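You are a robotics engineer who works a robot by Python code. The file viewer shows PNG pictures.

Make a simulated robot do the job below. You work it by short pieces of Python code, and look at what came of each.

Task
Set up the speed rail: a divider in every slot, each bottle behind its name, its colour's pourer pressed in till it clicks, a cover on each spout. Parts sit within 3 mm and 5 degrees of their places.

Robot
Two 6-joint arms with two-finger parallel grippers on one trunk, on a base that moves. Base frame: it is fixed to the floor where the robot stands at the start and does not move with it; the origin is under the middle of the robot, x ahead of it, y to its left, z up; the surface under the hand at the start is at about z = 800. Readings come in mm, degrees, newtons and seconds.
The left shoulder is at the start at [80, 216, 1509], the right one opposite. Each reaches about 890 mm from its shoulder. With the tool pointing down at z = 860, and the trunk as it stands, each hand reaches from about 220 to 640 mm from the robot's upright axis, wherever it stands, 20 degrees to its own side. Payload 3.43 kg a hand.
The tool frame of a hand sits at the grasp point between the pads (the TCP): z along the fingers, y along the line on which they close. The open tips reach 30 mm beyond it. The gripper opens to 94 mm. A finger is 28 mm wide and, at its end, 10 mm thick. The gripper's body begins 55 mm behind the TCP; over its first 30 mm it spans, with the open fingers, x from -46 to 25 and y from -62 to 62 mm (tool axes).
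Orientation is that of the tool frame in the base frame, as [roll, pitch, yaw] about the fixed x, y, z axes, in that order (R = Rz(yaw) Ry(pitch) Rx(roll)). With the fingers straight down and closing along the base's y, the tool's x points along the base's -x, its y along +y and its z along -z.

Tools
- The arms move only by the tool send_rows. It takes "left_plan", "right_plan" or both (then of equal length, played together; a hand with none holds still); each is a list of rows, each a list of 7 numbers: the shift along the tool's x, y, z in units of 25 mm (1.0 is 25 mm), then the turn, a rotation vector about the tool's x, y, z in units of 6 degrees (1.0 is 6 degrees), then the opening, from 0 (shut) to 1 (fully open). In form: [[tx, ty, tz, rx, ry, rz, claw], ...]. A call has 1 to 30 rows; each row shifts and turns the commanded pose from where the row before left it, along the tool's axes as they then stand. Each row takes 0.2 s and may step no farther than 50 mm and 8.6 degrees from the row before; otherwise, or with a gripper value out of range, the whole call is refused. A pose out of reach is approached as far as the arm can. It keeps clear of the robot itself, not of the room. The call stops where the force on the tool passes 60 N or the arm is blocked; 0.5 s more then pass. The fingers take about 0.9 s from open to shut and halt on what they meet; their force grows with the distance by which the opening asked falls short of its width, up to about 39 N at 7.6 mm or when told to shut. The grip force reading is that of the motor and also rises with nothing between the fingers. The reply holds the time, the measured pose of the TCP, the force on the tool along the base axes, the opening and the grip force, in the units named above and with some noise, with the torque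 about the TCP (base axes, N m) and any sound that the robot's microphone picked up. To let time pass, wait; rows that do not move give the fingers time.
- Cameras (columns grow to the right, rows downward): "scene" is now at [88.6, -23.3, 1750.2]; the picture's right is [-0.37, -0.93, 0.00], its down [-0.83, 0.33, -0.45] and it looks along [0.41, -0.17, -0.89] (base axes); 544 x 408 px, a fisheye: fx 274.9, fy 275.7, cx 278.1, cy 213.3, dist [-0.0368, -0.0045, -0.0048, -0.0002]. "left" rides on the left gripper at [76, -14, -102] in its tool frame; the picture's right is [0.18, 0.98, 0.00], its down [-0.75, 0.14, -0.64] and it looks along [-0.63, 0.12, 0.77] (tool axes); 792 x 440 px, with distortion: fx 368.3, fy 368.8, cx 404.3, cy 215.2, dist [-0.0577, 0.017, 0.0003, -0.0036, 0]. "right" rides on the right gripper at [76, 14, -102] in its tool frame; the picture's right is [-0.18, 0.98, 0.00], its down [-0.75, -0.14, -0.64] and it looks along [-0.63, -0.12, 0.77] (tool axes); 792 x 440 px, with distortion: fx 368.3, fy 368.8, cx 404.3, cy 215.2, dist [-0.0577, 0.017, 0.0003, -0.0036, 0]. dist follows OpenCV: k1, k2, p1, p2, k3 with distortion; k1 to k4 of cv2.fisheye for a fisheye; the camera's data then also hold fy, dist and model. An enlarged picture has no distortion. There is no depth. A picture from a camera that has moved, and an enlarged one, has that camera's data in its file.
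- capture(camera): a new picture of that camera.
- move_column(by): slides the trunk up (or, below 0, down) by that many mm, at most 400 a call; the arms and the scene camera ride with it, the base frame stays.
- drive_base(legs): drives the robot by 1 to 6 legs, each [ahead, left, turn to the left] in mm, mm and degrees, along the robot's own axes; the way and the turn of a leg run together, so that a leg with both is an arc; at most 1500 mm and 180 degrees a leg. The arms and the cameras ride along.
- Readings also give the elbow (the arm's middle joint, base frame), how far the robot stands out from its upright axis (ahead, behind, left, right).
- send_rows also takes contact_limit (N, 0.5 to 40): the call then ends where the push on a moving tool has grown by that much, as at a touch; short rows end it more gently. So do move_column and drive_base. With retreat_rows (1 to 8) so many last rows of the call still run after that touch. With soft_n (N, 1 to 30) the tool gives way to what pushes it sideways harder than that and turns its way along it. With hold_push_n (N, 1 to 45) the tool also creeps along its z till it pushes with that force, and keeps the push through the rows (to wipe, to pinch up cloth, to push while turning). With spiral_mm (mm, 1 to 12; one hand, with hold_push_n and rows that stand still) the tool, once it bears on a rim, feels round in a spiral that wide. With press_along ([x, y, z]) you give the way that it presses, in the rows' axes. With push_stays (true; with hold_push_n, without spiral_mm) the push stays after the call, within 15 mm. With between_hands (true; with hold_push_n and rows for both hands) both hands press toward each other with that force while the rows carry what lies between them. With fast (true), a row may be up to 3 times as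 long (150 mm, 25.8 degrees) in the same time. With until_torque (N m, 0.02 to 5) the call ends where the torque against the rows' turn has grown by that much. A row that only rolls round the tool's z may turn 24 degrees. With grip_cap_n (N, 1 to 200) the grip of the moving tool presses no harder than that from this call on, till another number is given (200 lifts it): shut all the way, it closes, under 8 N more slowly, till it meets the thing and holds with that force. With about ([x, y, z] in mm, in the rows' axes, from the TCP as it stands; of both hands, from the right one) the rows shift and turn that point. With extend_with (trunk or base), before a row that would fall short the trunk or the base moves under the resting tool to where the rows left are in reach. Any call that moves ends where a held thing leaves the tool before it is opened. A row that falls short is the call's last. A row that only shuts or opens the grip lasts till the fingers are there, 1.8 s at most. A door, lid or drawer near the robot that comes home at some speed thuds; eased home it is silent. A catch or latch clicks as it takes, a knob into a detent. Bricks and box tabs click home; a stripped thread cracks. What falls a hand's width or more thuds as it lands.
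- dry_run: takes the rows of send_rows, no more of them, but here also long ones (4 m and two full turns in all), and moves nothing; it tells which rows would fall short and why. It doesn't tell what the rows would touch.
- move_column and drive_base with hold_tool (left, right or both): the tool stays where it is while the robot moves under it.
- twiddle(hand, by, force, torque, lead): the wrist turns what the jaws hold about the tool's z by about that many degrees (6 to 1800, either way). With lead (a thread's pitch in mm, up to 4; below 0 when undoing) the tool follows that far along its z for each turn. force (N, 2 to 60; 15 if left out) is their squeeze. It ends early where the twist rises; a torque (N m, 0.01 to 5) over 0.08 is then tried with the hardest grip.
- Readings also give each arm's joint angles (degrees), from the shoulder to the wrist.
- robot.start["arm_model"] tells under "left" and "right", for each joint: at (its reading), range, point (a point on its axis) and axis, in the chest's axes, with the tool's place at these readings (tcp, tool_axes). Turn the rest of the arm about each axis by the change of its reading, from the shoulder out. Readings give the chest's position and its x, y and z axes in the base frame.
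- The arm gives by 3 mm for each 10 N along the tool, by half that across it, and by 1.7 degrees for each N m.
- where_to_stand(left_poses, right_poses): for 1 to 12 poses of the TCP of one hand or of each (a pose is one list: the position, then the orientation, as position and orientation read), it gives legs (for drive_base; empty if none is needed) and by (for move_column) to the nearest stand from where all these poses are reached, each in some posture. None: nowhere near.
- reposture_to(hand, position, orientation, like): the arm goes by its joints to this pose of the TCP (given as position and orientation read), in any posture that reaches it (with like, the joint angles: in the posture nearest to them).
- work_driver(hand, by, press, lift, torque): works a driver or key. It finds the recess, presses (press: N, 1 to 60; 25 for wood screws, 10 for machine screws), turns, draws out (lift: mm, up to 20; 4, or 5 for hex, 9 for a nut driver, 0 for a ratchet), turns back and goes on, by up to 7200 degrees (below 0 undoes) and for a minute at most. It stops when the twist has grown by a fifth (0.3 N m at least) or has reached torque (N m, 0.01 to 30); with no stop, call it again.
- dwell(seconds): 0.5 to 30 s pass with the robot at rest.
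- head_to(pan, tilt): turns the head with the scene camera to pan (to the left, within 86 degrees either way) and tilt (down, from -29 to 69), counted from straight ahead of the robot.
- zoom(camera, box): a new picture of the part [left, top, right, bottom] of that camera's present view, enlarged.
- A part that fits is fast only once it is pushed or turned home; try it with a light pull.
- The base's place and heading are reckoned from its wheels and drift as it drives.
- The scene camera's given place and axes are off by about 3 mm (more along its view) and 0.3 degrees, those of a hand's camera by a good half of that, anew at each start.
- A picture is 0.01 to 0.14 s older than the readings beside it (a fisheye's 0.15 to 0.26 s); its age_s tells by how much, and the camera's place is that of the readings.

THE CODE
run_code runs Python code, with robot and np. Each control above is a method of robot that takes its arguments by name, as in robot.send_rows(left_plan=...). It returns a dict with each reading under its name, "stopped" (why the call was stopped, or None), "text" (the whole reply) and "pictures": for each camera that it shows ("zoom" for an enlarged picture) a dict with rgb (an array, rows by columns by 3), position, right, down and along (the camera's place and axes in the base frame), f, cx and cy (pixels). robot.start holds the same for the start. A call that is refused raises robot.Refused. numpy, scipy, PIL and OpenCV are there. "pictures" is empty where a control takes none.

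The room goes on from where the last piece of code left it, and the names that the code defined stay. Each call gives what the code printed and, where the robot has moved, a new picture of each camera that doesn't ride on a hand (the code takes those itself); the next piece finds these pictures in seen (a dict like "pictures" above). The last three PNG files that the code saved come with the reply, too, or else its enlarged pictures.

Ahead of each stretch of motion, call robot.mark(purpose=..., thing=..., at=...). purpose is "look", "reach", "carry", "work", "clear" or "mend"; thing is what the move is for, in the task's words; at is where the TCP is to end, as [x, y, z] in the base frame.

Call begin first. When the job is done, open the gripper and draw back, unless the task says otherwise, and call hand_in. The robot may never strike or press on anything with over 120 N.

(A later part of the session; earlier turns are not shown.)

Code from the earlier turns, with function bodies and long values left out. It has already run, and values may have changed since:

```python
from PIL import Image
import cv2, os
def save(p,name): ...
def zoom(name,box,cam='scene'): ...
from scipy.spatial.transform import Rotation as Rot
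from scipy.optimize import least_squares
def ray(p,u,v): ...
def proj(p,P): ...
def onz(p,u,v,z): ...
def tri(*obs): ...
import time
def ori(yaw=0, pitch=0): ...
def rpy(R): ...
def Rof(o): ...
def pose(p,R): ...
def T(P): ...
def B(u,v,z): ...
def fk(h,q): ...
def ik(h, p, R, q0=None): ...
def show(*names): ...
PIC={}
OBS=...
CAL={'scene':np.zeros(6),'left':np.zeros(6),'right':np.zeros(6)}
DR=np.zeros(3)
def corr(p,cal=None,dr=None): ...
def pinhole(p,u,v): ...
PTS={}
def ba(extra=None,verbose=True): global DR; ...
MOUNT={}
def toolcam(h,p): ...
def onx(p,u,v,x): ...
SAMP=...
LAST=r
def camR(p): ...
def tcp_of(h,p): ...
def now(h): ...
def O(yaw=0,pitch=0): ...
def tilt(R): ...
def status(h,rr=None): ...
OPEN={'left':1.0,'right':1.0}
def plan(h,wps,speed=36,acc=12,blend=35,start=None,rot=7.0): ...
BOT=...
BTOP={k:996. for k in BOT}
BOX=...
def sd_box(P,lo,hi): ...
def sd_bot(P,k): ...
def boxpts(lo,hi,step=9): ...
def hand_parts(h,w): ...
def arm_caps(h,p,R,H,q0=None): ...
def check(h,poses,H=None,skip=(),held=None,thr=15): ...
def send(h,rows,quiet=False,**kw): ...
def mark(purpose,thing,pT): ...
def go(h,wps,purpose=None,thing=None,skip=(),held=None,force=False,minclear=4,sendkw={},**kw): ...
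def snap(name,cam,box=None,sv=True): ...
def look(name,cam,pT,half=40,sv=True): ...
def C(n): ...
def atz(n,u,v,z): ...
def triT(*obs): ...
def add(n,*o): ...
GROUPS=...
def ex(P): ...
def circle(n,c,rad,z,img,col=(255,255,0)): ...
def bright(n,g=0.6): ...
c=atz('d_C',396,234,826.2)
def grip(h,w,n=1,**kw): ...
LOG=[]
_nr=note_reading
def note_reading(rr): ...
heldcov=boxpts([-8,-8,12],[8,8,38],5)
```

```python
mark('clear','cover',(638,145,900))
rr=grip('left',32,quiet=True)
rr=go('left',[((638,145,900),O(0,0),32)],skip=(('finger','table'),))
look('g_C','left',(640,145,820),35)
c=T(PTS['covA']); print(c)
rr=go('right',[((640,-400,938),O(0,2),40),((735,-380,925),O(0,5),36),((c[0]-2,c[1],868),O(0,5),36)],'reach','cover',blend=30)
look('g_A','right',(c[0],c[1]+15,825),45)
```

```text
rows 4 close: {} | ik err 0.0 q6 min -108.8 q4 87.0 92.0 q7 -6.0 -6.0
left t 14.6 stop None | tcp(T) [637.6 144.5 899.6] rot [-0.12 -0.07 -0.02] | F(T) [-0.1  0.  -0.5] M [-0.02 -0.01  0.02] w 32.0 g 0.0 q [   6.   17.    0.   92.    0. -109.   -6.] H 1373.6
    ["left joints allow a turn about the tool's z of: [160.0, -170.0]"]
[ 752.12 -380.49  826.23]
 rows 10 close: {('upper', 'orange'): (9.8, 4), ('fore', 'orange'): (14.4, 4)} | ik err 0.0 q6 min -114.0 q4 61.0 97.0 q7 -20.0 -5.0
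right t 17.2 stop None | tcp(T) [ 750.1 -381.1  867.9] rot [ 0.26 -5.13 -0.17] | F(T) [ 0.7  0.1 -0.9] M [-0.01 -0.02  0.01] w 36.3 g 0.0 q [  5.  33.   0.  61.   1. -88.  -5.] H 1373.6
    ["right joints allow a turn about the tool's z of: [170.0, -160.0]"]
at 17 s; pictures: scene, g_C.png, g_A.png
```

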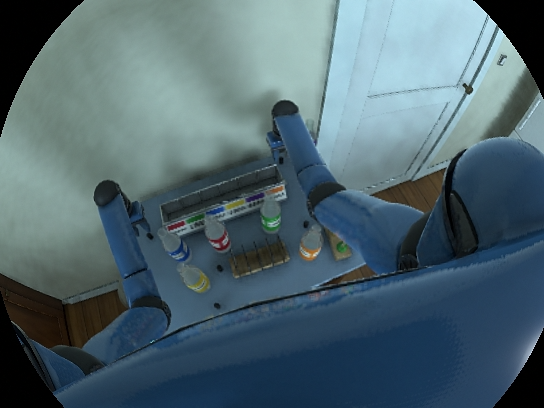

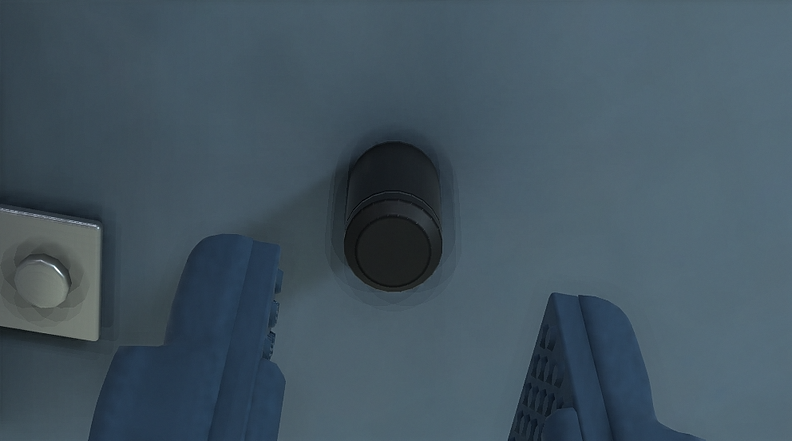

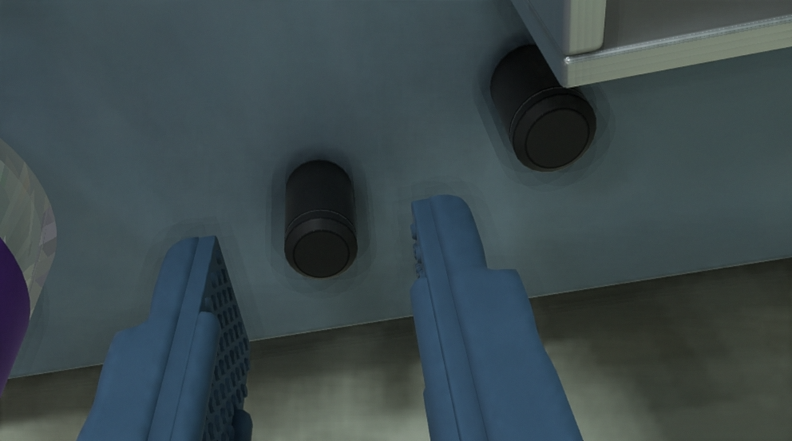

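```python
COV={'C':atz('g_C',393,252,826.2)}; print(COV, atz('g_A',321,253,826.2), atz('g_A',557,138,826.2), atz('g_A',567,88,870))
add('covA',('g_A',321,253)); add('covB',('g_A',557,138)); add('railFR',('g_A',567,88))
for p in [(672,-398,838),(660,-398,838),(680,-400,838),(672,-398,880),(672,-398,930),(736,-331,838),(736,-331,930)]:
    print(p); check('right',[(B(*p),O(0,5),.33)],thr=30,skip=('table',))
print('high trunk'); 
for p in [(672,-398,838),(680,-400,838),(620,-392,838)]: check('right',[(B(*p),O(0,0),.33)],H=1508.5,thr=30,skip=('table',))
print([ (T(l['right'][0]).round(1),T(l['right'][2]).round(1)) for l in LOG[:3]])
```

```text
{'C': array([641.96, 145.09, 826.2 ])} [ 755.14 -380.78  826.2 ] [ 738.29 -331.46  826.2 ] [ 707.81 -341.72  870.  ]
(672, -398, 838)
 rows 1 close: {('finger', 'rail'): (23.5, 0), ('finger', 'prack'): (-13.9, 0), ('finger', 'spouts'): (-1.3, 0), ('body', 'rail'): (20.4, 0), ('body', 'spouts'): (10.6, 0), ('body', 'berry'): (10.4, 0), ('upper', 'orange'): (14.2, 0), ('fore', 'orange'): (-0.8, 0)} | ik err 0.0 q6 min -91.6 q4 78.0 78.0 q7 -8.0 -8.0
(660, -398, 838)
 rows 1 close: {('finger', 'rail'): (23.5, 0), ('finger', 'sign'): (28.2, 0), ('finger', 'prack'): (-13.9, 0), ('finger', 'spouts'): (-5.5, 0), ('body', 'rail'): (20.5, 0), ('body', 'spouts'): (10.6, 0), ('body', 'berry'): (19.4, 0), ('upper', 'orange'): (19.8, 0), ('fore', 'orange'): (-3.9, 0)} | ik err 0.0 q6 min -92.6 q4 81.0 81.0 q7 -8.0 -8.0
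(680, -400, 838)
 rows 1 close: {('finger', 'rail'): (25.5, 0), ('finger', 'prack'): (-13.5, 0), ('finger', 'spouts'): (6.7, 0), ('body', 'rail'): (21.1, 0), ('body', 'spouts'): (10.6, 0), ('body', 'berry'): (3.8, 0), ('upper', 'orange'): (11.9, 0), ('fore', 'orange'): (2.8, 0)} | ik err 0.0 q6 min -90.9 q4 76.0 76.0 q7 -8.0 -8.0
(672, -398, 880)
 rows 1 close: {('finger', 'rail'): (23.5, 0), ('finger', 'prack'): (20.9, 0), ('finger', 'spouts'): (2.2, 0), ('body', 'berry'): (11.2, 0), ('upper', 'orange'): (13.3, 0), ('fore', 'orange'): (6.4, 0)} | ik err 0.0 q6 min -99.0 q4 85.0 85.0 q7 -8.0 -8.0
(672, -398, 930)
 rows 1 close: {('finger', 'spouts'): (20.4, 0), ('body', 'berry'): (25.4, 0), ('upper', 'orange'): (11.1, 0), ('fore', 'orange'): (13.5, 0)} | ik err 0.0 q6 min -107.3 q4 91.0 91.0 q7 -8.0 -8.0
(736, -331, 838)
 rows 1 close: {('finger', 'rail'): (10.8, 0), ('body', 'rail'): (19.1, 0), ('upper', 'orange'): (24.5, 0), ('fore', 'orange'): (28.4, 0)} | ik err 0.0 q6 min -85.1 q4 60.0 60.0 q7 0.0 0.0
(736, -331, 930)
 rows 1 close: {('upper', 'orange'): (26.3, 0)} | ik err 0.0 q6 min -101.4 q4 76.0 76.0 q7 0.0 0.0
high trunk
 rows 1 close: {('finger', 'rail'): (23.5, 0), ('finger', 'prack'): (-13.3, 0), ('finger', 'spouts'): (2.0, 0), ('body', 'rail'): (22.6, 0), ('body', 'spouts'): (13.0, 0), ('body', 'berry'): (7.2, 0)} | ik err 0.0 q6 min -62.9 q4 31.0 31.0 q7 -7.0 -7.0
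 rows 1 close: {('finger', 'rail'): (25.5, 0), ('finger', 'prack'): (-13.3, 0), ('finger', 'spouts'): (10.0, 0), ('body', 'rail'): (23.3, 0), ('body', 'spouts'): (13.2, 0), ('body', 'berry'): (1.2, 0), ('wrist', 'berry'): (29.8, 0)} | ik err 0.0 q6 min -59.1 q4 23.0 23.0 q7 -8.0 -8.0
 rows 1 close: {('finger', 'rail'): (17.5, 0), ('finger', 'sign'): (21.5, 0), ('finger', 'prack'): (-13.3, 0), ('finger', 'spouts'): (0.5, 0), ('body', 'rail'): (21.5, 0), ('body', 'spouts'): (13.0, 0)} | ik err 0.0 q6 min -72.3 q4 55.0 55.0 q7 -8.0 -8.0
[(array([ 622.9, -501. ,  937.8]), array([ 623.1, -501.1,  937.8])), (array([ 623.1, -501.2,  937.3]), array([ 623.3, -501.3,  937.3])), (array([ 622.9, -501.2,  937.3]), array([ 623.1, -501.3,  937.3]))]
at 17 s; pictures: none, as the robot has not moved
```

```python
print(np.round(SAMP['right'],1).tolist()); print(np.round(SAMP['left'],1).tolist())
_sd=sd_box
def sd_box(P,lo,hi,rot=None):
    if rot is not None:
        c,a=rot; Q=Rot.from_euler('z',-a,degrees=True).as_matrix(); P=(P-[c[0],c[1],0])@Q.T
    return _sd(P,lo,hi)
BOX['prack']=([-172,-23,800],[172,23,828],((510.4,-443.5),-7.6)); BOX['spouts']=([-155,-16,800],[155,16,880],((510.4,-443.5),-7.6))
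for p in [(650,-392,838),(650,-392,900),(736,-331,838)]: check('right',[(B(*p),O(0,5),.33)],H=1454,thr=30,skip=('table',))
rr=go('right',[((752,-380.7,837.5),O(0,5),30)],'reach','cover',speed=18,acc=9,skip=(('finger','table'),))
rr=grip('right',0,grip_cap_n=20)
look('h_A','right',(754,-380,820),35)
```

```text
[[78.1, 15.1, -102.6], [76.6, 14.4, -102.9], [77.1, 13.5, -102.9], [76.6, 14.3, -102.7], [76.5, 14.3, -102.7], [76.5, 14.3, -102.7], [76.5, 14.3, -102.8], [76.6, 14.2, -102.7], [76.6, 14.2, -102.8], [76.6, 14.2, -102.8], [75.9, 14.5, -103.0]]
[[74.9, -13.0, -100.3], [77.0, -13.7, -100.8], [76.4, -12.6, -102.1], [77.2, -11.3, -100.0], [74.9, -13.2, -99.9], [76.0, -12.6, -101.9], [75.8, -12.4, -103.6], [75.8, -12.0, -102.9], [75.9, -12.9, -101.2], [75.7, -13.3, -102.2], [75.6, -13.4, -102.1]]
 rows 1 close: {('finger', 'rail'): (17.5, 0), ('finger', 'sign'): (21.5, 0), ('finger', 'prack'): (14.1, 0), ('finger', 'spouts'): (20.6, 0), ('body', 'rail'): (20.3, 0), ('body', 'sign'): (29.0, 0), ('body', 'spouts'): (11.0, 0)} | ik err 0.0 q6 min -78.2 q4 67.0 67.0 q7 -8.0 -8.0
 rows 1 close: {('finger', 'rail'): (22.5, 0), ('finger', 'sign'): (27.6, 0), ('finger', 'spouts'): (22.8, 0)} | ik err 0.0 q6 min -90.0 q4 80.0 80.0 q7 -7.0 -7.0
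 rows 1 close: {('finger', 'rail'): (10.8, 0), ('body', 'rail'): (19.1, 0)} | ik err 0.0 q6 min -65.3 q4 34.0 34.0 q7 0.0 0.0
 rows 3 close: {} | ik err 0.0 q6 min -86.7 q4 53.0 59.0 q7 -5.0 -5.0
right t 18.3 stop None | tcp(T) [ 751.5 -380.1  838.1] rot [-0.2  -4.82  0.22] | F(T) [ 1.1 -0.7  0. ] M [ 0.01  0.03 -0.02] w 30.5 g 0.0 q [  5.  34.   0.  53.   0. -82.  -5.] H 1373.6
    ["right joints allow a turn about the tool's z of: [170.0, -160.0]"]
right t 20.0 stop None | tcp(T) [ 753.  -380.3  837.6] rot [-0.23 -4.78  0.28] | F(T) [ 0.2 -0.5 -1. ] M [ 0.03 -0.02 -0.02] w 14.8 g 19.3 q [  5.  35.   0.  52.   0. -82.  -5.] H 1373.6
    ["right joints allow a turn about the tool's z of: [170.0, -160.0]"]
at 20 s; pictures: scene, h_A.png
```

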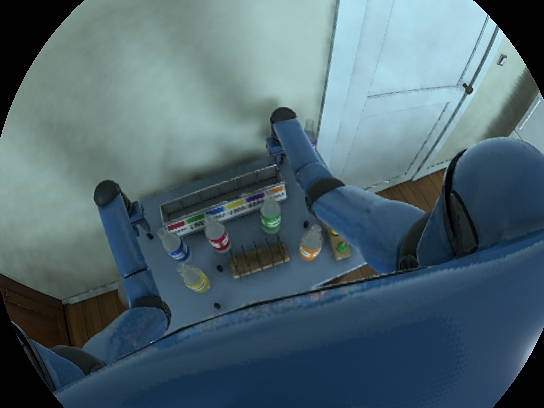

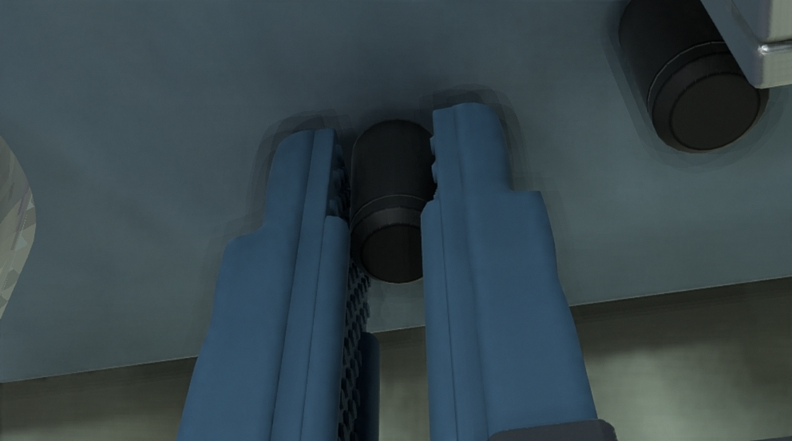

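```python
OFF={'right':np.array([76.57,14.25,-102.75]),'left':np.array([75.65,-13.35,-102.15])}
def tcp_of(h,p):
    R=camR(p)@MOUNT[h].T
    return np.array(p['position'])-R@OFF[h],R
def settle(h):
    a=now(h)[0]; 
    for i in range(8):
        time.sleep(0.25); b=now(h)[0]
        if np.linalg.norm(a-b)<0.11: break
        a=b
def send(h,rows,quiet=False,wait=True,**kw):
    global LAST
    rr=robot.send_rows(**{h+'_plan':rows},**kw); OPEN[h]=rows[-1][6]; LAST=rr
    if wait: settle(h)
    if not quiet: status(h,rr)
    return rr
def status(h,rr=None):
    rr=rr or LAST; p,R=now(h)
    print(h,'t',rr['t'],'stop',rr['stopped'],'| tcp(T)',T(p).round(1),'(reply',T(rr[h+'_position']).round(1),') rot',tilt(R).round(2),'| F(T)',T(rr[h+'_ft_force']).round(1),'M',T(rr[h+'_wrist_torque']).round(2),'w',rr[h+'_width'],'g',rr[h+'_gripper_force'],'q',np.round(rr[h+'_joint angles']),'H',rr['chest position'][2])
    extra=[l for l in rr['text'].split('\n') if not l.startswith(('t:','left_','right_','trunk','robot x','stands','chest','head','left joints allow','right joints allow'))]
    if extra: print('   ',extra)
mark('carry','cover',(648,-392,837.5))
LAST=robot.move_column(by=80); settle('right'); status('right')
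rr=go('right',[((655,-392,900),),((648,-392,837.3),)],held=heldcov,skip=(('finger','table'),('held','table')),blend=45)
look('i_A','right',(650,-392,820),35)
```

```text
right t 21.5 stop None | tcp(T) [ 751.4 -380.6  918. ] (reply [ 752.1 -379.4  917.2] ) rot [-0.22 -4.73  0.28] | F(T) [-0.1 -0.2  0.2] M [ 0.01 -0.01 -0.01] w 14.8 g 19.0 q [  5.  34.   0.  52.   0. -82.  -5.] H 1453.1
 rows 7 close: {('body', 'spouts'): (10.6, 6)} | ik err 0.0 q6 min -88.7 q4 57.0 76.0 q7 -8.0 -5.0
right t 23.3 stop None | tcp(T) [ 648.9 -391.1  837.4] (reply [ 648.4 -391.1  837.4] ) rot [-0.25 -4.93  0.25] | F(T) [ 0.1 -0.5  3.8] M [-0.01 -0.01  0.01] w 14.8 g 19.8 q [  7.  17.   0.  66.   0. -78.  -8.] H 1454.2
at 23 s; pictures: scene, i_A.png
```

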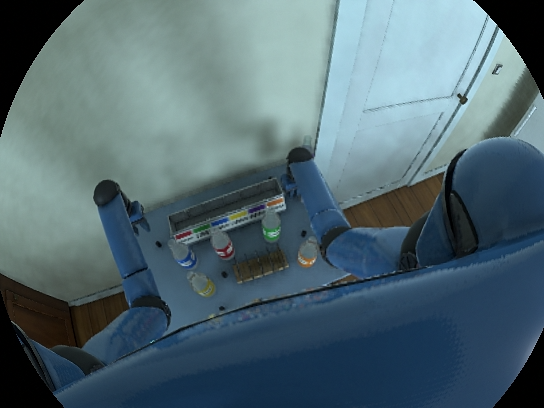

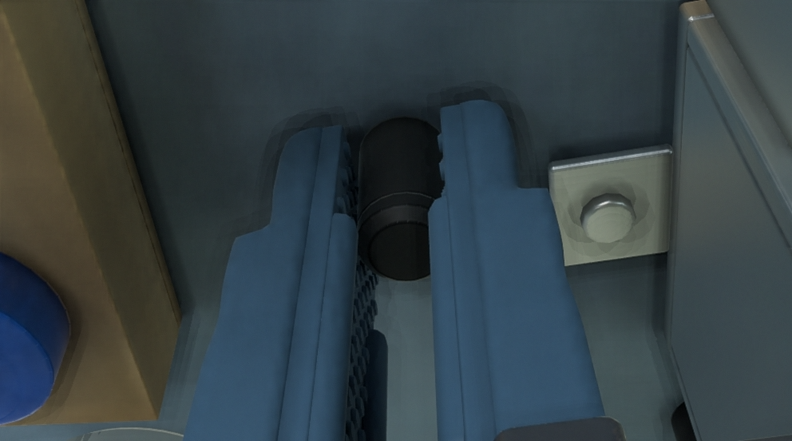

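```python
mark('clear','cover',(648,-390,900))
rr=grip('right',30,quiet=True,wait=False)
rr=go('right',[((650,-391,916),),((738,-334,922),),((736.5,-331.5,868),O(0,5),34)],'reach','cover',skip=(('finger','table'),),blend=30)
look('j_B','right',(738,-331,825),45)
```

```text
rows 10 close: {('finger', 'rail'): (13.6, 9)} | ik err 0.0 q6 min -91.8 q4 46.0 80.0 q7 -8.0 0.0
right t 26.8 stop None | tcp(T) [ 736.2 -332.2  870.8] (reply [ 737.  -334.   869.3] ) rot [-0.16 -4.96 -0.18] | F(T) [-0.3 -0.6  0. ] M [-0.03  0.02 -0.01] w 33.7 g 0.0 q [ -0.  33.   0.  46.  -0. -74.   0.] H 1454.6
at 27 s; pictures: scene, j_B.png
```

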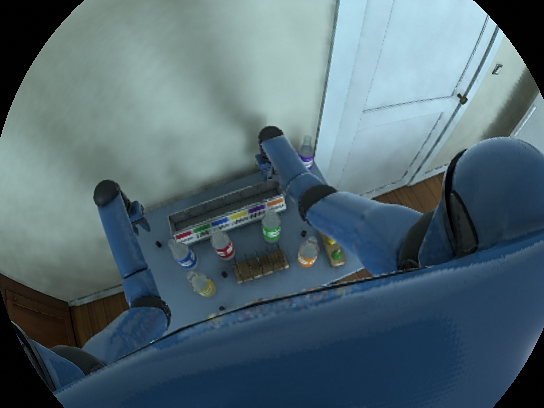

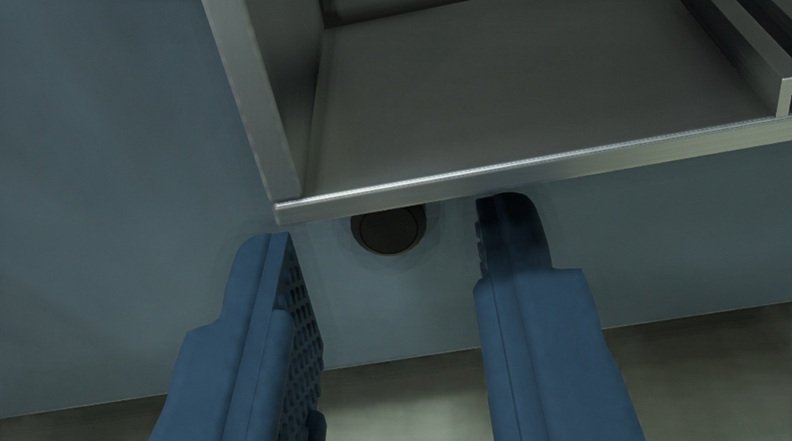

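```python
print(atz('j_B',388,228,826.2), atz('j_B',276,224,870))
print(triT(('g_A',557,138),('j_B',388,228)), triT(('g_A',567,88),('j_B',276,224)), triT(('g_A',567,88),('j_B',276,224),('h_A',762,88),('b_B',634,208),('a_Rr',176,344)))
for i in range(4):
    time.sleep(.5); p,R=now('right'); print(T(p).round(2),tilt(R).round(2))
add('covB',('j_B',388,228)); add('railFR',('j_B',276,224))
```

```text
[ 737.56 -331.97  826.2 ] [ 706.37 -342.81  870.  ]
(array([ 737.4, -331.8,  827.2]), [0.4, 0.4]) (array([ 706.2, -342.4,  871.6]), [0.7, 0.7]) (array([ 706.2, -342.2,  870.5]), [1.3, 0.5, 1.0, 1.4, 1.1])
[ 736.2  -332.2   870.79] [-0.16 -4.96 -0.18]
[ 736.2  -332.2   870.79] [-0.16 -4.96 -0.18]
[ 736.2  -332.2   870.79] [-0.16 -4.96 -0.18]
[ 736.2  -332.2   870.79] [-0.16 -4.96 -0.18]
at 27 s; pictures: none, as the robot has not moved
```

```python
rr=go('right',[((735.8,-331.7,837.8),O(0,5),30)],'reach','cover',speed=18,acc=9,skip=(('finger','table'),))
a=snap('k1','right',[300,0,700,222],sv=False)
rr=grip('right',0,grip_cap_n=20)
b=snap('k2','right',[300,0,700,222])
def track(n1,n2,uv,hw=30,sr=25):
    g1=cv2.cvtColor(PIC[n1]['rgb'],cv2.COLOR_RGB2GRAY); g2=cv2.cvtColor(PIC[n2]['rgb'],cv2.COLOR_RGB2GRAY); u,v=[int(x) for x in uv]
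    t=g1[v-hw:v+hw+1,u-hw:u+hw+1]; s=g2[v-hw-sr:v+hw+sr+1,u-hw-sr:u+hw+sr+1]
    m=cv2.matchTemplate(s,t,cv2.TM_CCOEFF_NORMED); j,i=np.unravel_index(m.argmax(),m.shape)
    sub=lambda a,b,c:0.5*(a-c)/(a-2*b+c)
    return np.array([i-sr+sub(*m[j,i-1:i+2]),j-sr+sub(*m[j-1:j+2,i])]),m.max()
X=PTS['railFR']; u1=proj(C('k1'),X); u2=proj(C('k2'),X); print(u1,u2-u1,track('k1','k2',u1,20,15))
```

```text
rows 4 close: {('finger', 'rail'): (10.6, 3)} | ik err 0.0 q6 min -73.1 q4 34.0 45.0 q7 0.0 0.0
right t 28.2 stop None | tcp(T) [ 736.  -331.4  836.4] (reply [ 735.8 -331.6  836.6] ) rot [ 0.2  -5.04  0.19] | F(T) [ 0.1 -0.  -0.1] M [ 0.01 -0.    0.05] w 29.4 g 0.0 q [ -0.  37.   0.  32.   0. -65.  -0.] H 1454.6
right t 29.4 stop None | tcp(T) [ 736.1 -331.   836.6] (reply [ 736.  -331.3  836.7] ) rot [ 0.18 -5.    0.19] | F(T) [1.  0.3 0.2] M [-0.01 -0.02  0.03] w 14.8 g 17.4 q [ -0.  37.   0.  32.   0. -65.  -0.] H 1454.6
[ 69.06 419.39] [-2.93 -1.31] (array([-2.14, -1.63]), np.float32(0.91445416))
at 29 s; pictures: scene, k2.png
```

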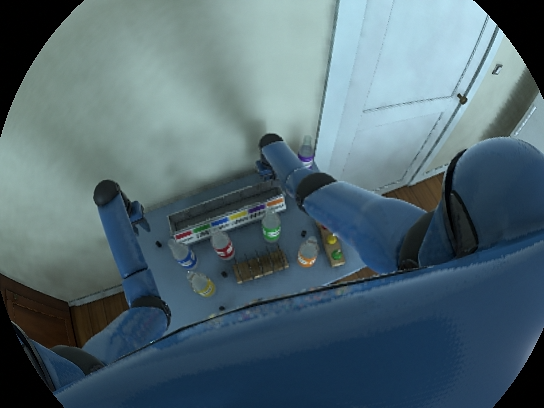

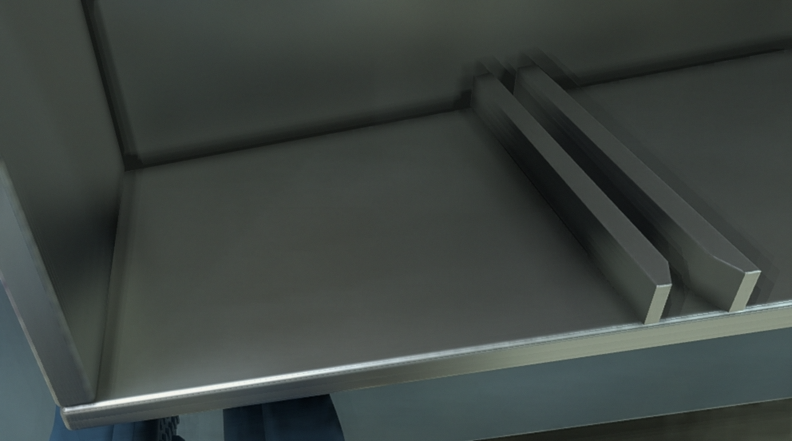

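```python
mark('carry','cover',(588,-386,836.3))
LAST=robot.move_column(by=float(LAST['trunk travel left (down, up)'][1])); settle('right'); status('right')
rr=go('right',[((730,-350,930),),((595,-386,915),),((588,-386,836.2),)],held=heldcov,skip=(('finger','table'),('held','table')),blend=40)
look('l_B','right',(590,-386,820),45)
```

```text
right t 30.7 stop None | tcp(T) [ 736.4 -332.2  889.7] (reply [ 736.1 -331.2  890. ] ) rot [ 0.21 -4.89  0.17] | F(T) [0.7 0.8 0.2] M [ 0.02 -0.01  0.  ] w 14.8 g 18.0 q [ -0.  37.   0.  32.   0. -64.  -0.] H 1508.9
 rows 10 close: {('body', 'spouts'): (8.7, 9)} | ik err 0.0 q6 min -84.5 q4 38.0 81.0 q7 -8.0 -1.0
right t 33.2 stop None | tcp(T) [ 586.9 -384.8  839.2] (reply [ 587.5 -385.2  837.9] ) rot [ 0.19 -5.07  0.17] | F(T) [-0.1 -0.4  0.5] M [-0.01  0.    0.01] w 14.8 g 17.7 q [  8.   8.   0.  68.   1. -71.  -8.] H 1508.7
at 33 s; pictures: scene, l_B.png
```

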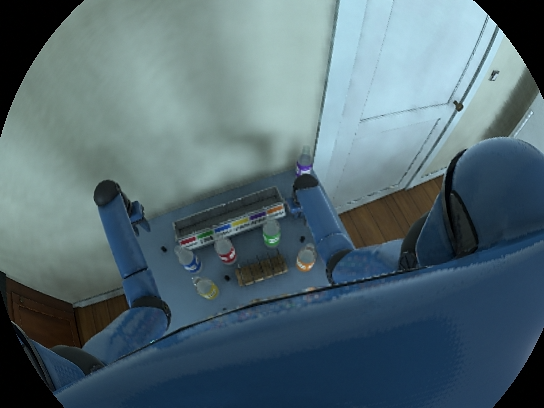

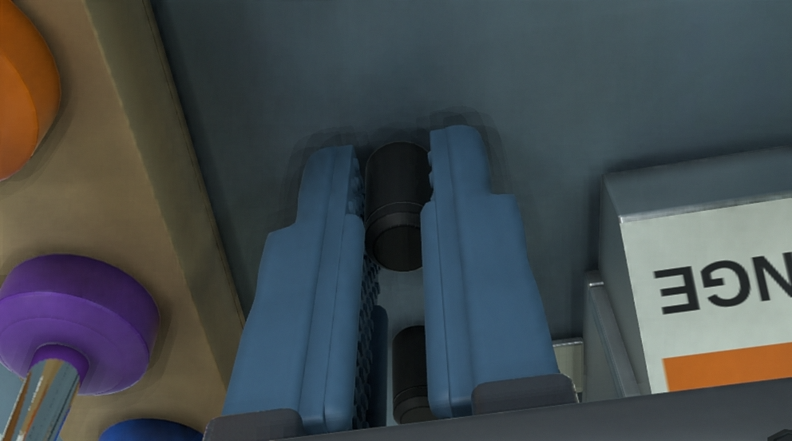

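```python
def rel(h,dT,n=1,w=None,dR=None):
    p,R=now(h); d=R.T@B(*dT)/25/n; rv=np.zeros(3) if dR is None else R.T@B(*dR)/6/n
    return [[float(x) for x in np.r_[d,rv,OPEN[h] if w is None else w/94]]]*n
rr=send('right',rel('right',(0,0,-3.2),2),contact_limit=3)
mark('clear','cover',(587,-385,900))
rr=grip('right',28)
im=bright('a_far',.8); c=T(PTS['berrytop'])
for z,rad in [(995.4,13.5),(970,13.5),(935,28.5),(803,28.5)]: circle('a_far',c,rad,z,im)
Image.fromarray(cv2.resize(im[30:370,180:420],None,fx=2.5,fy=2.5,interpolation=cv2.INTER_CUBIC)).save('o1.png')
look('m_s','scene',(430,-250,880),110); snap('m_R','right')
```

```text
right t 34.3 stop stopped in row 2 (right hand): the force on the tool changed by as much as was asked; the commanded pose now lies on the row's line, as far along as the tool got | tcp(T) [ 587.4 -384.6  837.2] (reply [ 588.  -385.1  835.6] ) rot [ 0.19 -4.98  0.13] | F(T) [ 0.6 -0.1  0.5] M [-0.05 -0.05 -0.05] w 14.8 g 18.0 q [  8.   8.   0.  67.   1. -71.  -8.] H 1508.7
    ["stopped in row 2 (right hand): the force on the tool changed by as much as was asked; the commanded pose now lies on the row's line, as far along as the tool got"]
right t 35.0 stop None | tcp(T) [ 587.5 -384.6  836.8] (reply [ 588.1 -385.   835.1] ) rot [ 0.18 -4.97  0.14] | F(T) [ 1.2 -0.7  0. ] M [-0.03  0.02 -0.01] w 27.4 g 0.2 q [  8.   8.   0.  67.   1. -71.  -8.] H 1508.7
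at 35 s; pictures: scene, o1.png, m_s.png, m_R.png
```

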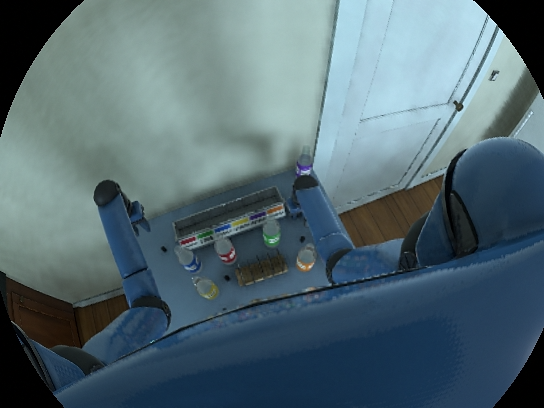

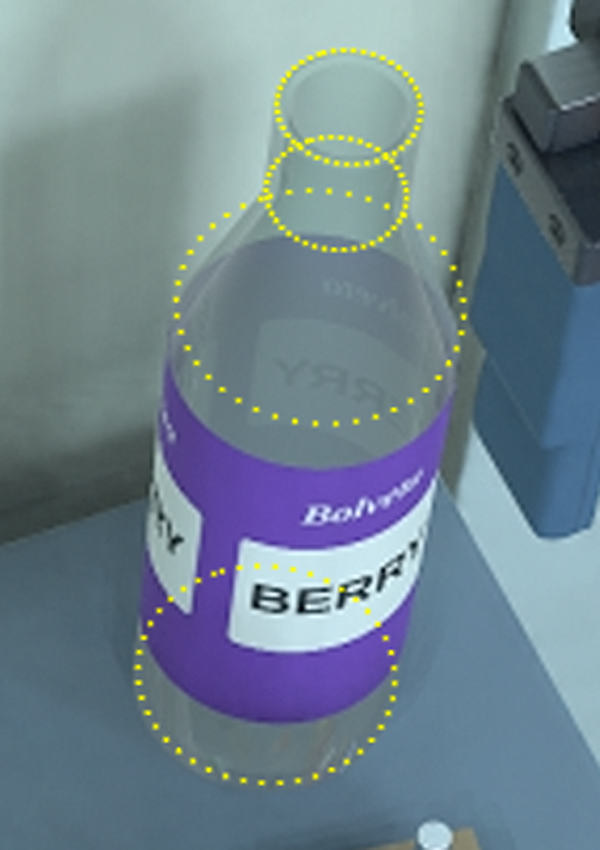

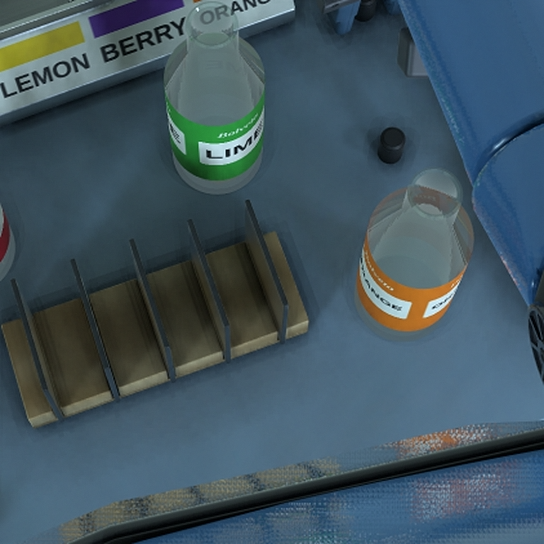

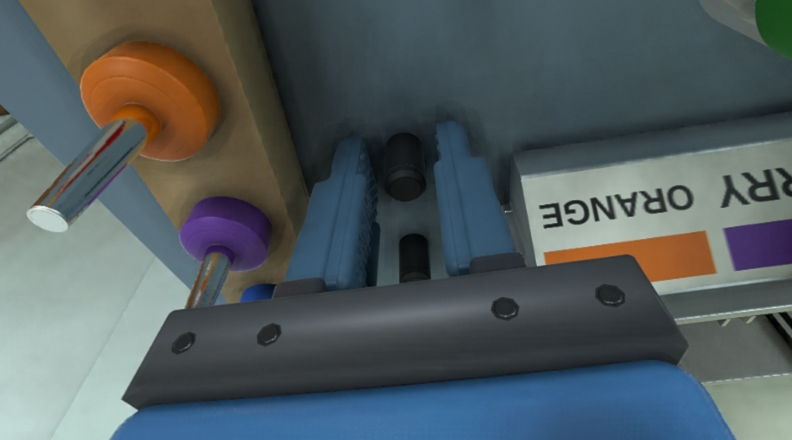

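```python
COV['A']=np.array([651.5,-391.3,826.2]); COV['B']=atz('m_R',405,186,826.2); print(COV)
def sd_bot(P,k):
    c=BOT[k]; rr=np.hypot(P[:,0]-c[0],P[:,1]-c[1]); zs=np.r_[np.linspace(800,996,60),np.linspace(996,BTOP[k],12)]
    rad=np.interp(zs,[800,925,970,996,996.1,1008,1008.1],[29,29,14,14,17,17,8])
    return np.sqrt(np.maximum(rr[:,None]-rad,0)**2+(P[:,2:3]-zs)**2).min(1)
for k in ('berry','lime','orange','lemon','cran'): BOT[k]=list(T(PTS[k+'top'])[:2])
BOX['divs']=([-34,-73,800],[34,73,888],((437.6,-179.4),-2.4))
d=[(T(PTS[f'dF{i}'])+T(PTS[f'dN{i}']))/2 for i in range(5)]; print(np.round(d,1))
rr=go('right',[((585,-380,1000),O(0,3),26),((475,-315,1010),O(-2,0),24),((436,-252,1000),O(-2.4,0),24),((d[4][0],d[4][1],932),O(-2.4,0),24)],'reach','divider',skip=(('finger','table'),),blend=35)
snap('n_R','right'); look('n_d','right',(435,-249,880),50)
```

```text
{'C': array([641.96, 145.09, 826.2 ]), 'A': array([ 651.5, -391.3,  826.2]), 'B': array([ 588.96, -383.62,  826.2 ])}
[[ 440.6 -109.8  887.8]
 [ 439.2 -144.5  887.8]
 [ 437.7 -179.3  887.8]
 [ 436.  -214.   887.8]
 [ 434.7 -249.2  887.8]]
 rows 15 close: {('finger', 'sign'): (14.8, 1), ('finger', 'divs'): (14.0, 14)} | ik err 0.0 q6 min -108.6 q4 71.0 120.0 q7 -8.0 21.0
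right t 38.5 stop None | tcp(T) [ 433.5 -250.2  931. ] (reply [ 433.1 -250.4  930. ] ) rot [-0.18 -0.04 -2.56] | F(T) [-0.6 -0.2 -0.6] M [-0.02  0.01  0.01] w 23.5 g 0.0 q [-19. -15.   0. 109.  -0. -94.  21.] H 1508.7
at 38 s; pictures: scene, n_R.png, n_d.png
```

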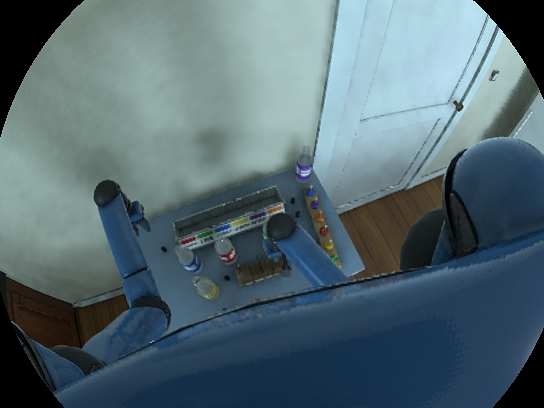

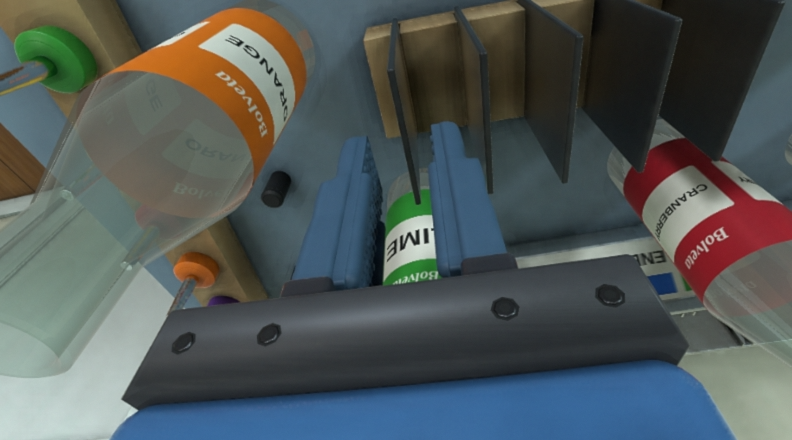

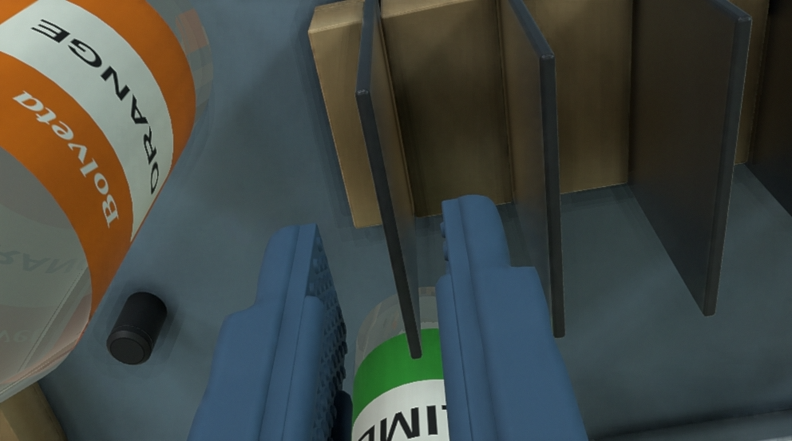

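```python
add('dN4',('n_d',363,91)); add('dF4',('n_d',416,357)); add('dN3',('n_d',547,56)); add('dF3',('n_d',559,336)); add('dN2',('n_d',742,17)); add('dF2',('n_d',709,315))
add('dF1',('n_R',641,171)); add('dF0',('n_R',717,161)); add('covD',('n_d',130,349),('m_s',392,139)); add('orangetop',('m_s',436,193)); add('limetop',('m_s',211,18))
add('torange',('m_R',47,217)); add('orTR',('m_R',544,253)); add('orTL',('m_R',717,273))
OBS['orTR'].pop()
PN={}
def key(p): return (p['cam'],)+tuple(np.round(p['position'],1))
_corr0=corr
def corr(p,cal=None,dr=None,pn=None):
    c=_corr0(p,cal,dr); n=(PN if pn is None else pn).get(key(p))
    if n is None: return c
    R=np.array([c['right'],c['down'],c['along']]).T; pos=c['position']+n[:3]; R=Rot.from_rotvec(np.radians(n[3:])).as_matrix()@R
    return dict(c,position=pos,right=R[:,0],down=R[:,1],along=R[:,2])
def ba(extra=None,verbose=True,sp=0.5,sr=0.06):
    global DR
    names=list(OBS); cams=['scene','left','right']
    for n in names:
        if n not in PTS: PTS[n]=tri(*[(corr(PIC[a]),u,v) for a,u,v in OBS[n]])[0]
    used=sorted({a for n in names for a,_,_ in OBS[n]}); keys=sorted({key(PIC[a]) for a in used}); rep={key(PIC[a]):a for a in used}
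    I=np.array([i for i,n in enumerate(names) for a,u,v in OBS[n]]); K=np.array([keys.index(key(PIC[a])) for n in names for a,u,v in OBS[n]])
    M=np.array([pinhole(PIC[a],u,v) for n in names for a,u,v in OBS[n]]); S=np.array([max(1.2/PIC[a]['f'],0.0004) for n in names for a,u,v in OBS[n]])
    R0=np.array([camR(PIC[rep[k]]) for k in keys]); P0=np.array([PIC[rep[k]]['position'] for k in keys]); ci=np.array([cams.index(k[0]) for k in keys]); st0=np.array([PIC[rep[k]]['stand']==0 for k in keys]); nk=len(keys)
    def f(x):
        cal=x[:18].reshape(3,6); dr=x[18:21]; pn=x[21:21+6*nk].reshape(-1,6); P=x[21+6*nk:].reshape(-1,3)
        pos=P0+np.einsum('kij,kj->ki',R0,cal[ci,:3]); R=R0@Rot.from_rotvec(np.radians(cal[ci,3:])).as_matrix()
        Q=Rot.from_euler('z',dr[2],degrees=True).as_matrix(); pos[st0]=pos[st0]@Q.T+[dr[0],dr[1],0]; R[st0]=Q@R[st0]
        pos=pos+pn[:,:3]; R=Rot.from_rotvec(np.radians(pn[:,3:])).as_matrix()@R
        c=np.einsum('nji,nj->ni',R[K],P[I]-pos[K]); e=(c[:,:2]/c[:,2:]-M)/S[:,None]
        res=[e.ravel(),(cal/np.array([[2,2,3,.25,.25,.25],[1.2,1.2,1.7,.15,.15,.15],[1.2,1.2,1.7,.15,.15,.15]])).ravel(),dr/[4,4,.4],(pn/np.array([sp]*3+[sr]*3)).ravel()]
        if extra: res.append(np.array(extra(dict(zip(names,P)))))
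        return np.concatenate(res)
    x0=np.r_[np.concatenate([CAL[c] for c in cams]),DR,np.concatenate([PN.get(k,np.zeros(6)) for k in keys]),np.concatenate([PTS[n] for n in names])]
    s=least_squares(f,x0,loss='soft_l1',f_scale=2,max_nfev=60); x=s.x
    CAL.update({c:x[6*i:6*i+6] for i,c in enumerate(cams)}); DR=x[18:21]; PN.update(dict(zip(keys,x[21:21+6*nk].reshape(-1,6)))); PTS.update(dict(zip(names,x[21+6*nk:].reshape(-1,3))))
    print(CAL,DR,'cost',round(s.cost,1)); k=0
    for n in names:
        m=len(OBS[n])
        if verbose is True or (verbose and n.startswith(verbose)): print(n,T(PTS[n]).round(1),np.hypot(*s.fun[k:k+2*m].reshape(-1,2).T).round(1))
        k+=2*m
    if verbose is True: print({rep[k]:PN[k].round(2).tolist() for k in keys})
ba(ex)
for a,b in (((363,91),(416,357)),((547,56),(559,336)),((742,17),(709,315))): print(atz('n_d',*a,T(PTS['dF4'])[2]),atz('n_d',*b,T(PTS['dF4'])[2]))
```

```text
{'scene': array([ 0.17, -0.94,  0.47, -0.33,  0.17,  0.12]), 'left': array([ 0.12,  1.08, -0.84, -0.09,  0.01,  0.02]), 'right': array([-0.2 , -1.54, -0.54,  0.04,  0.19, -0.03])} [-0.22  0.21  0.01] cost 86.9
railFR [ 705.6 -342.8  871.2] [1.3 1.6 0.9 1.2 0.8 1.3 0.3 1.4 0.6]
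railFL [706.5  71.6 871.2] [0.7 0.4]
covA [ 753.  -381.4  827.5] [0.6 0.5 0.4 0.5 1.3 0.1]
covB [ 736.6 -332.3  827.5] [3.5 1.5 0.3 1.6 1.3 1.4 1.1 0.9]
covD [ 489.7 -358.7  827.4] [1.7 0.9 0.5 0.5 1.2]
covE [452.3 -56.8 827.5] [0.4 1.4 0.4 0.9 0.5]
covF [346.1 -12.  827.4] [0.9 0.7]
tblue [ 648.5 -462.2  880.7] [0.6 0.4 0.8 0.6 0.6 0.1]
tpurple [ 593.1 -454.7  880.7] [0.3 0.8 0.5 0.3 1.1]
torange [ 537.1 -447.3  880.7] [0.7 0.9 1.  0.4 0.1]
tred [ 482.2 -439.8  880.7] [0.7 0.4 0.4]
tyellow [ 426.8 -432.2  880.7] [0.6 0.5 0.2]
tgreen [ 371.7 -424.9  880.7] [0.5 0.3]
berrytop [ 740.4 -473.2  996.2] [1.  0.4 1.7 0.5]
orTR [ 627.1 -335.6  855.8] [0.5 0.7 0.5 0.5 0.5 1. ]
orTL [ 627.3 -274.4  855.9] [0.5 0.8 1.2 0.1 0.8]
puTR [ 627.4 -267.9  855.8] [0.4 0.3 0.6]
yeTL [ 628.  -138.6  855.8] [0.8 1.4 0.9]
grTL [628.4  -2.9 855.9] [0.8 0.  1.3 0.3]
reTL [628.6  64.9 855.8] [0.2 0.4]
tblFL [796.  260.6 801.9] [0.2 0.2]
prkFL [ 681.3 -442.1  829.2] [0.7 1.4 0.8 0.5 0.6 1.1]
limetop [ 531.4 -256.6  996.2] [2.7 0.2 0.4 4.3]
orangetop [ 400.7 -326.9  996.2] [0.6 0.5 1.3]
lemontop [427.2  14.5 996.2] [1.1 0.8]
crantop [528.1 -87.9 996.2] [1.4 2.1 1. ]
dF0 [ 471.3 -110.7  892.7] [0.3 0.2 1.  1. ]
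dN0 [ 406.4 -110.2  892.7] [0.8 2.8 3.2]
dF1 [ 469.8 -145.7  892.7] [0.5 0.5 0.5 0.5]
dN1 [ 405.1 -144.   892.7] [0.8 2.7 1.6]
dF2 [ 468.8 -180.6  892.7] [0.7 0.6 0.4 0.4]
dN2 [ 403.2 -178.3  892.7] [0.2 1.7 0.7 0.3]
dF3 [ 467.  -215.6  892.7] [0.7 0.4 0.1 0.4]
dN3 [ 401.9 -212.7  892.7] [0.2 0.8 0.5 0.2]
dF4 [ 465.6 -250.6  892.7] [0.3 0.2 0.3 0.1]
dN4 [ 400.5 -247.4  892.7] [0.7 0.9 0.8 0.8]
covC_old [754.  -64.4 827.5] [0.8 0.5 1.1 0.3 0.1 0.2]
covC [750.2 -11.3 827.4] [0.3 0.3]
{'0Lrail2': [-0.25, -0.14, 0.04, -0.02, 0.02, 0.01], 'd_C': [-0.24, -0.23, -0.19, -0.01, 0.01, -0.0], 'b_C': [0.01, -0.14, 0.0, -0.01, -0.0, -0.0], 'a_Lc': [0.29, 0.4, 0.06, 0.04, -0.02, -0.01], 'c_C': [0.24, 0.23, 0.26, 0.01, -0.01, -0.0], 'n_d': [0.39, 0.04, -0.0, -0.01, -0.01, 0.01], '0Rpour': [0.1, 0.3, 0.2, 0.04, -0.02, 0.0], 'm_R': [0.19, -0.26, -0.47, -0.02, 0.01, -0.01], 'b_R': [0.16, 0.19, 0.51, 0.02, -0.01, -0.02], 'a_Rr': [-0.09, -0.07, 0.11, 0.0, 0.01, 0.02], 'j_B': [-0.04, 0.13, -0.13, -0.0, 0.01, 0.0], 'g_A': [-1.14, -0.41, -0.42, -0.0, 0.01, 0.01], '0railR': [0.14, -0.15, -0.15, -0.0, 0.0, -0.04], 'b_sR': [0.81, -0.21, -0.66, -0.01, -0.01, 0.03], 'm_s': [-0.04, -0.01, -0.13, -0.01, 0.01, 0.01], 'a_railR': [-0.99, 0.33, 1.62, 0.02, 0.02, -0.0]}
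[ 400.38 -247.37  892.73] [ 465.61 -250.57  892.73]
[ 401.92 -212.76  892.73] [ 467.08 -215.64  892.73]
[ 403.12 -178.26  892.73] [ 468.85 -180.69  892.73]
at 38 s; pictures: none, as the robot has not moved
```

```python
rr=go('right',[((433,-249,900),O(-2.7,0),18)],'reach','divider',speed=18,acc=9,skip=(('finger','divs'),('body','divs')))
look('o_d','right',(430,-245,880),45)
```

```text
rows 4 close: {('body', 'orange'): (12.8, 3)} | ik err 0.0 q6 min -93.2 q4 103.0 108.0 q7 22.0 22.0
right t 39.8 stop None | tcp(T) [ 434.  -247.4  900.3] (reply [ 433.3 -249.8  899.2] ) rot [ 0.38 -0.1  -2.47] | F(T) [ 0.6 -1.1 -0.4] M [-0.01  0.01  0.  ] w 17.6 g 0.1 q [-19. -14.   0. 103.   0. -89.  21.] H 1508.7
at 40 s; pictures: scene, o_d.png
```

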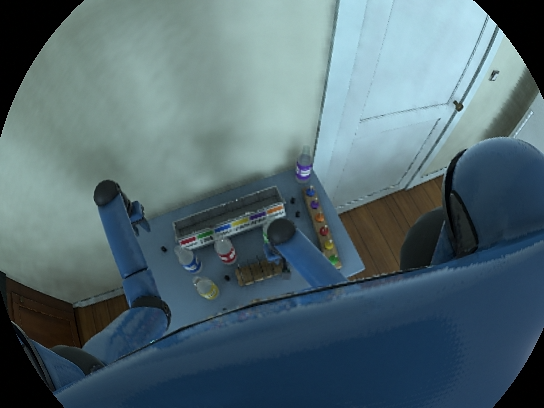

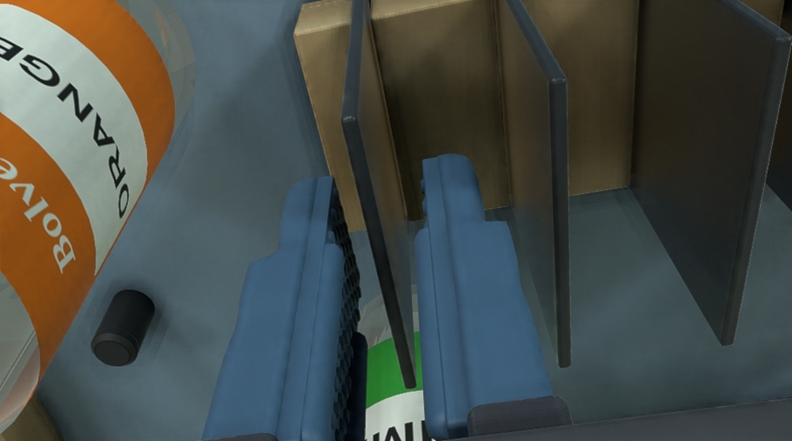

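```python
oo={'dN4':(350,117),'dF4':(410,387),'dN3':(558,78),'dF3':(565,365),'dN2':(785,37),'dF2':(729,344),'covD':(115,350)}
for k,uv in oo.items():
    z=T(PTS[k])[2]; print(k,atz('o_d',*uv,z)-T(PTS[k]), triT(('o_d',*uv),[o for o in OBS[k] if o[0]=='n_d'][0]))
print(LAST['right_orientation'],tilt(Rof(LAST['right_orientation'])))
def intool(n,h=None):
    # picture with camera pose in the tool frame (calibrated)
    p=PIC[n]; h=p['cam']; c=CAL[h]; R=MOUNT[h]; pos=OFF[h]+R@c[:3]; R=R@Rot.from_rotvec(np.radians(c[3:])).as_matrix()
    return dict(p,position=pos,right=R[:,0],down=R[:,1],along=R[:,2])
t=intool('o_d'); print(t['position'])
print('plate in tool',onz(t,350,117,7.5),onz(t,410,387,7.5))
print('tips',onz(t,333,177,30),onz(t,424,160,30))
```

```text
dN4 [-0.26  1.54  0.  ] (array([ 402.7, -247.4,  886.1]), [0.7, 0.7])
dF4 [0.29 1.44 0.  ] (array([ 465.7, -249.8,  892.7]), [0.7, 0.7])
dN3 [-0.28  1.58  0.  ] (array([ 400.3, -212.5,  896.7]), [0.8, 0.8])
dF3 [0.2  1.73 0.  ] (array([ 465.7, -215. ,  894.4]), [0.9, 0.9])
dN2 [0.11 2.48 0.  ] (array([ 398.1, -183. ,  906.2]), [0.7, 0.7])
dF2 [0.42 2.28 0.  ] (array([ 464.2, -181.8,  898. ]), [1.0, 1.0])
covD [-0.58  2.06  0.  ] (array([ 497. , -364.7,  816.7]), [0.5, 0.5])
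[179.7, 0.1, -172.2] [ 0.3  -0.11 -2.4 ]
[  78.11   14.34 -102.18]
plate in tool [33.76  0.02  7.5 ] [-31.82  -0.41   7.5 ]
tips [12.18 -9.46 30.  ] [12.51 10.49 30.  ]
at 40 s; pictures: none, as the robot has not moved
```

```python
for k,uv in oo.items(): add(k,('o_d',*uv))
rr=grip('right',0,grip_cap_n=200)
look('p_d','right',(430,-245,870),55)
mark('carry','divider',(670,-271,975))
rr=send('right',rel('right',(0,0,24),3),contact_limit=8)
look('q_d','right',(430,-245,880),55)
```

```text
right t 40.5 stop None | tcp(T) [ 434.  -247.7  899.8] (reply [ 434.7 -247.5  897.8] ) rot [ 0.33 -0.07 -2.46] | F(T) [-0.1 -0.1  0.7] M [-0.01  0.02 -0.02] w 2.0 g 39.3 q [-19. -14.   0. 103.   0. -88.  21.] H 1508.7
right t 42.0 stop None | tcp(T) [ 434.9 -248.2  923.9] (reply [ 436.1 -247.8  922.9] ) rot [ 0.31 -0.09 -2.49] | F(T) [-0.5 -0.2 -1.1] M [-0.03 -0.06  0.03] w 1.4 g 39.4 q [-19. -15.   0. 108.   0. -93.  21.] H 1508.7
at 42 s; pictures: scene, p_d.png, q_d.png
```

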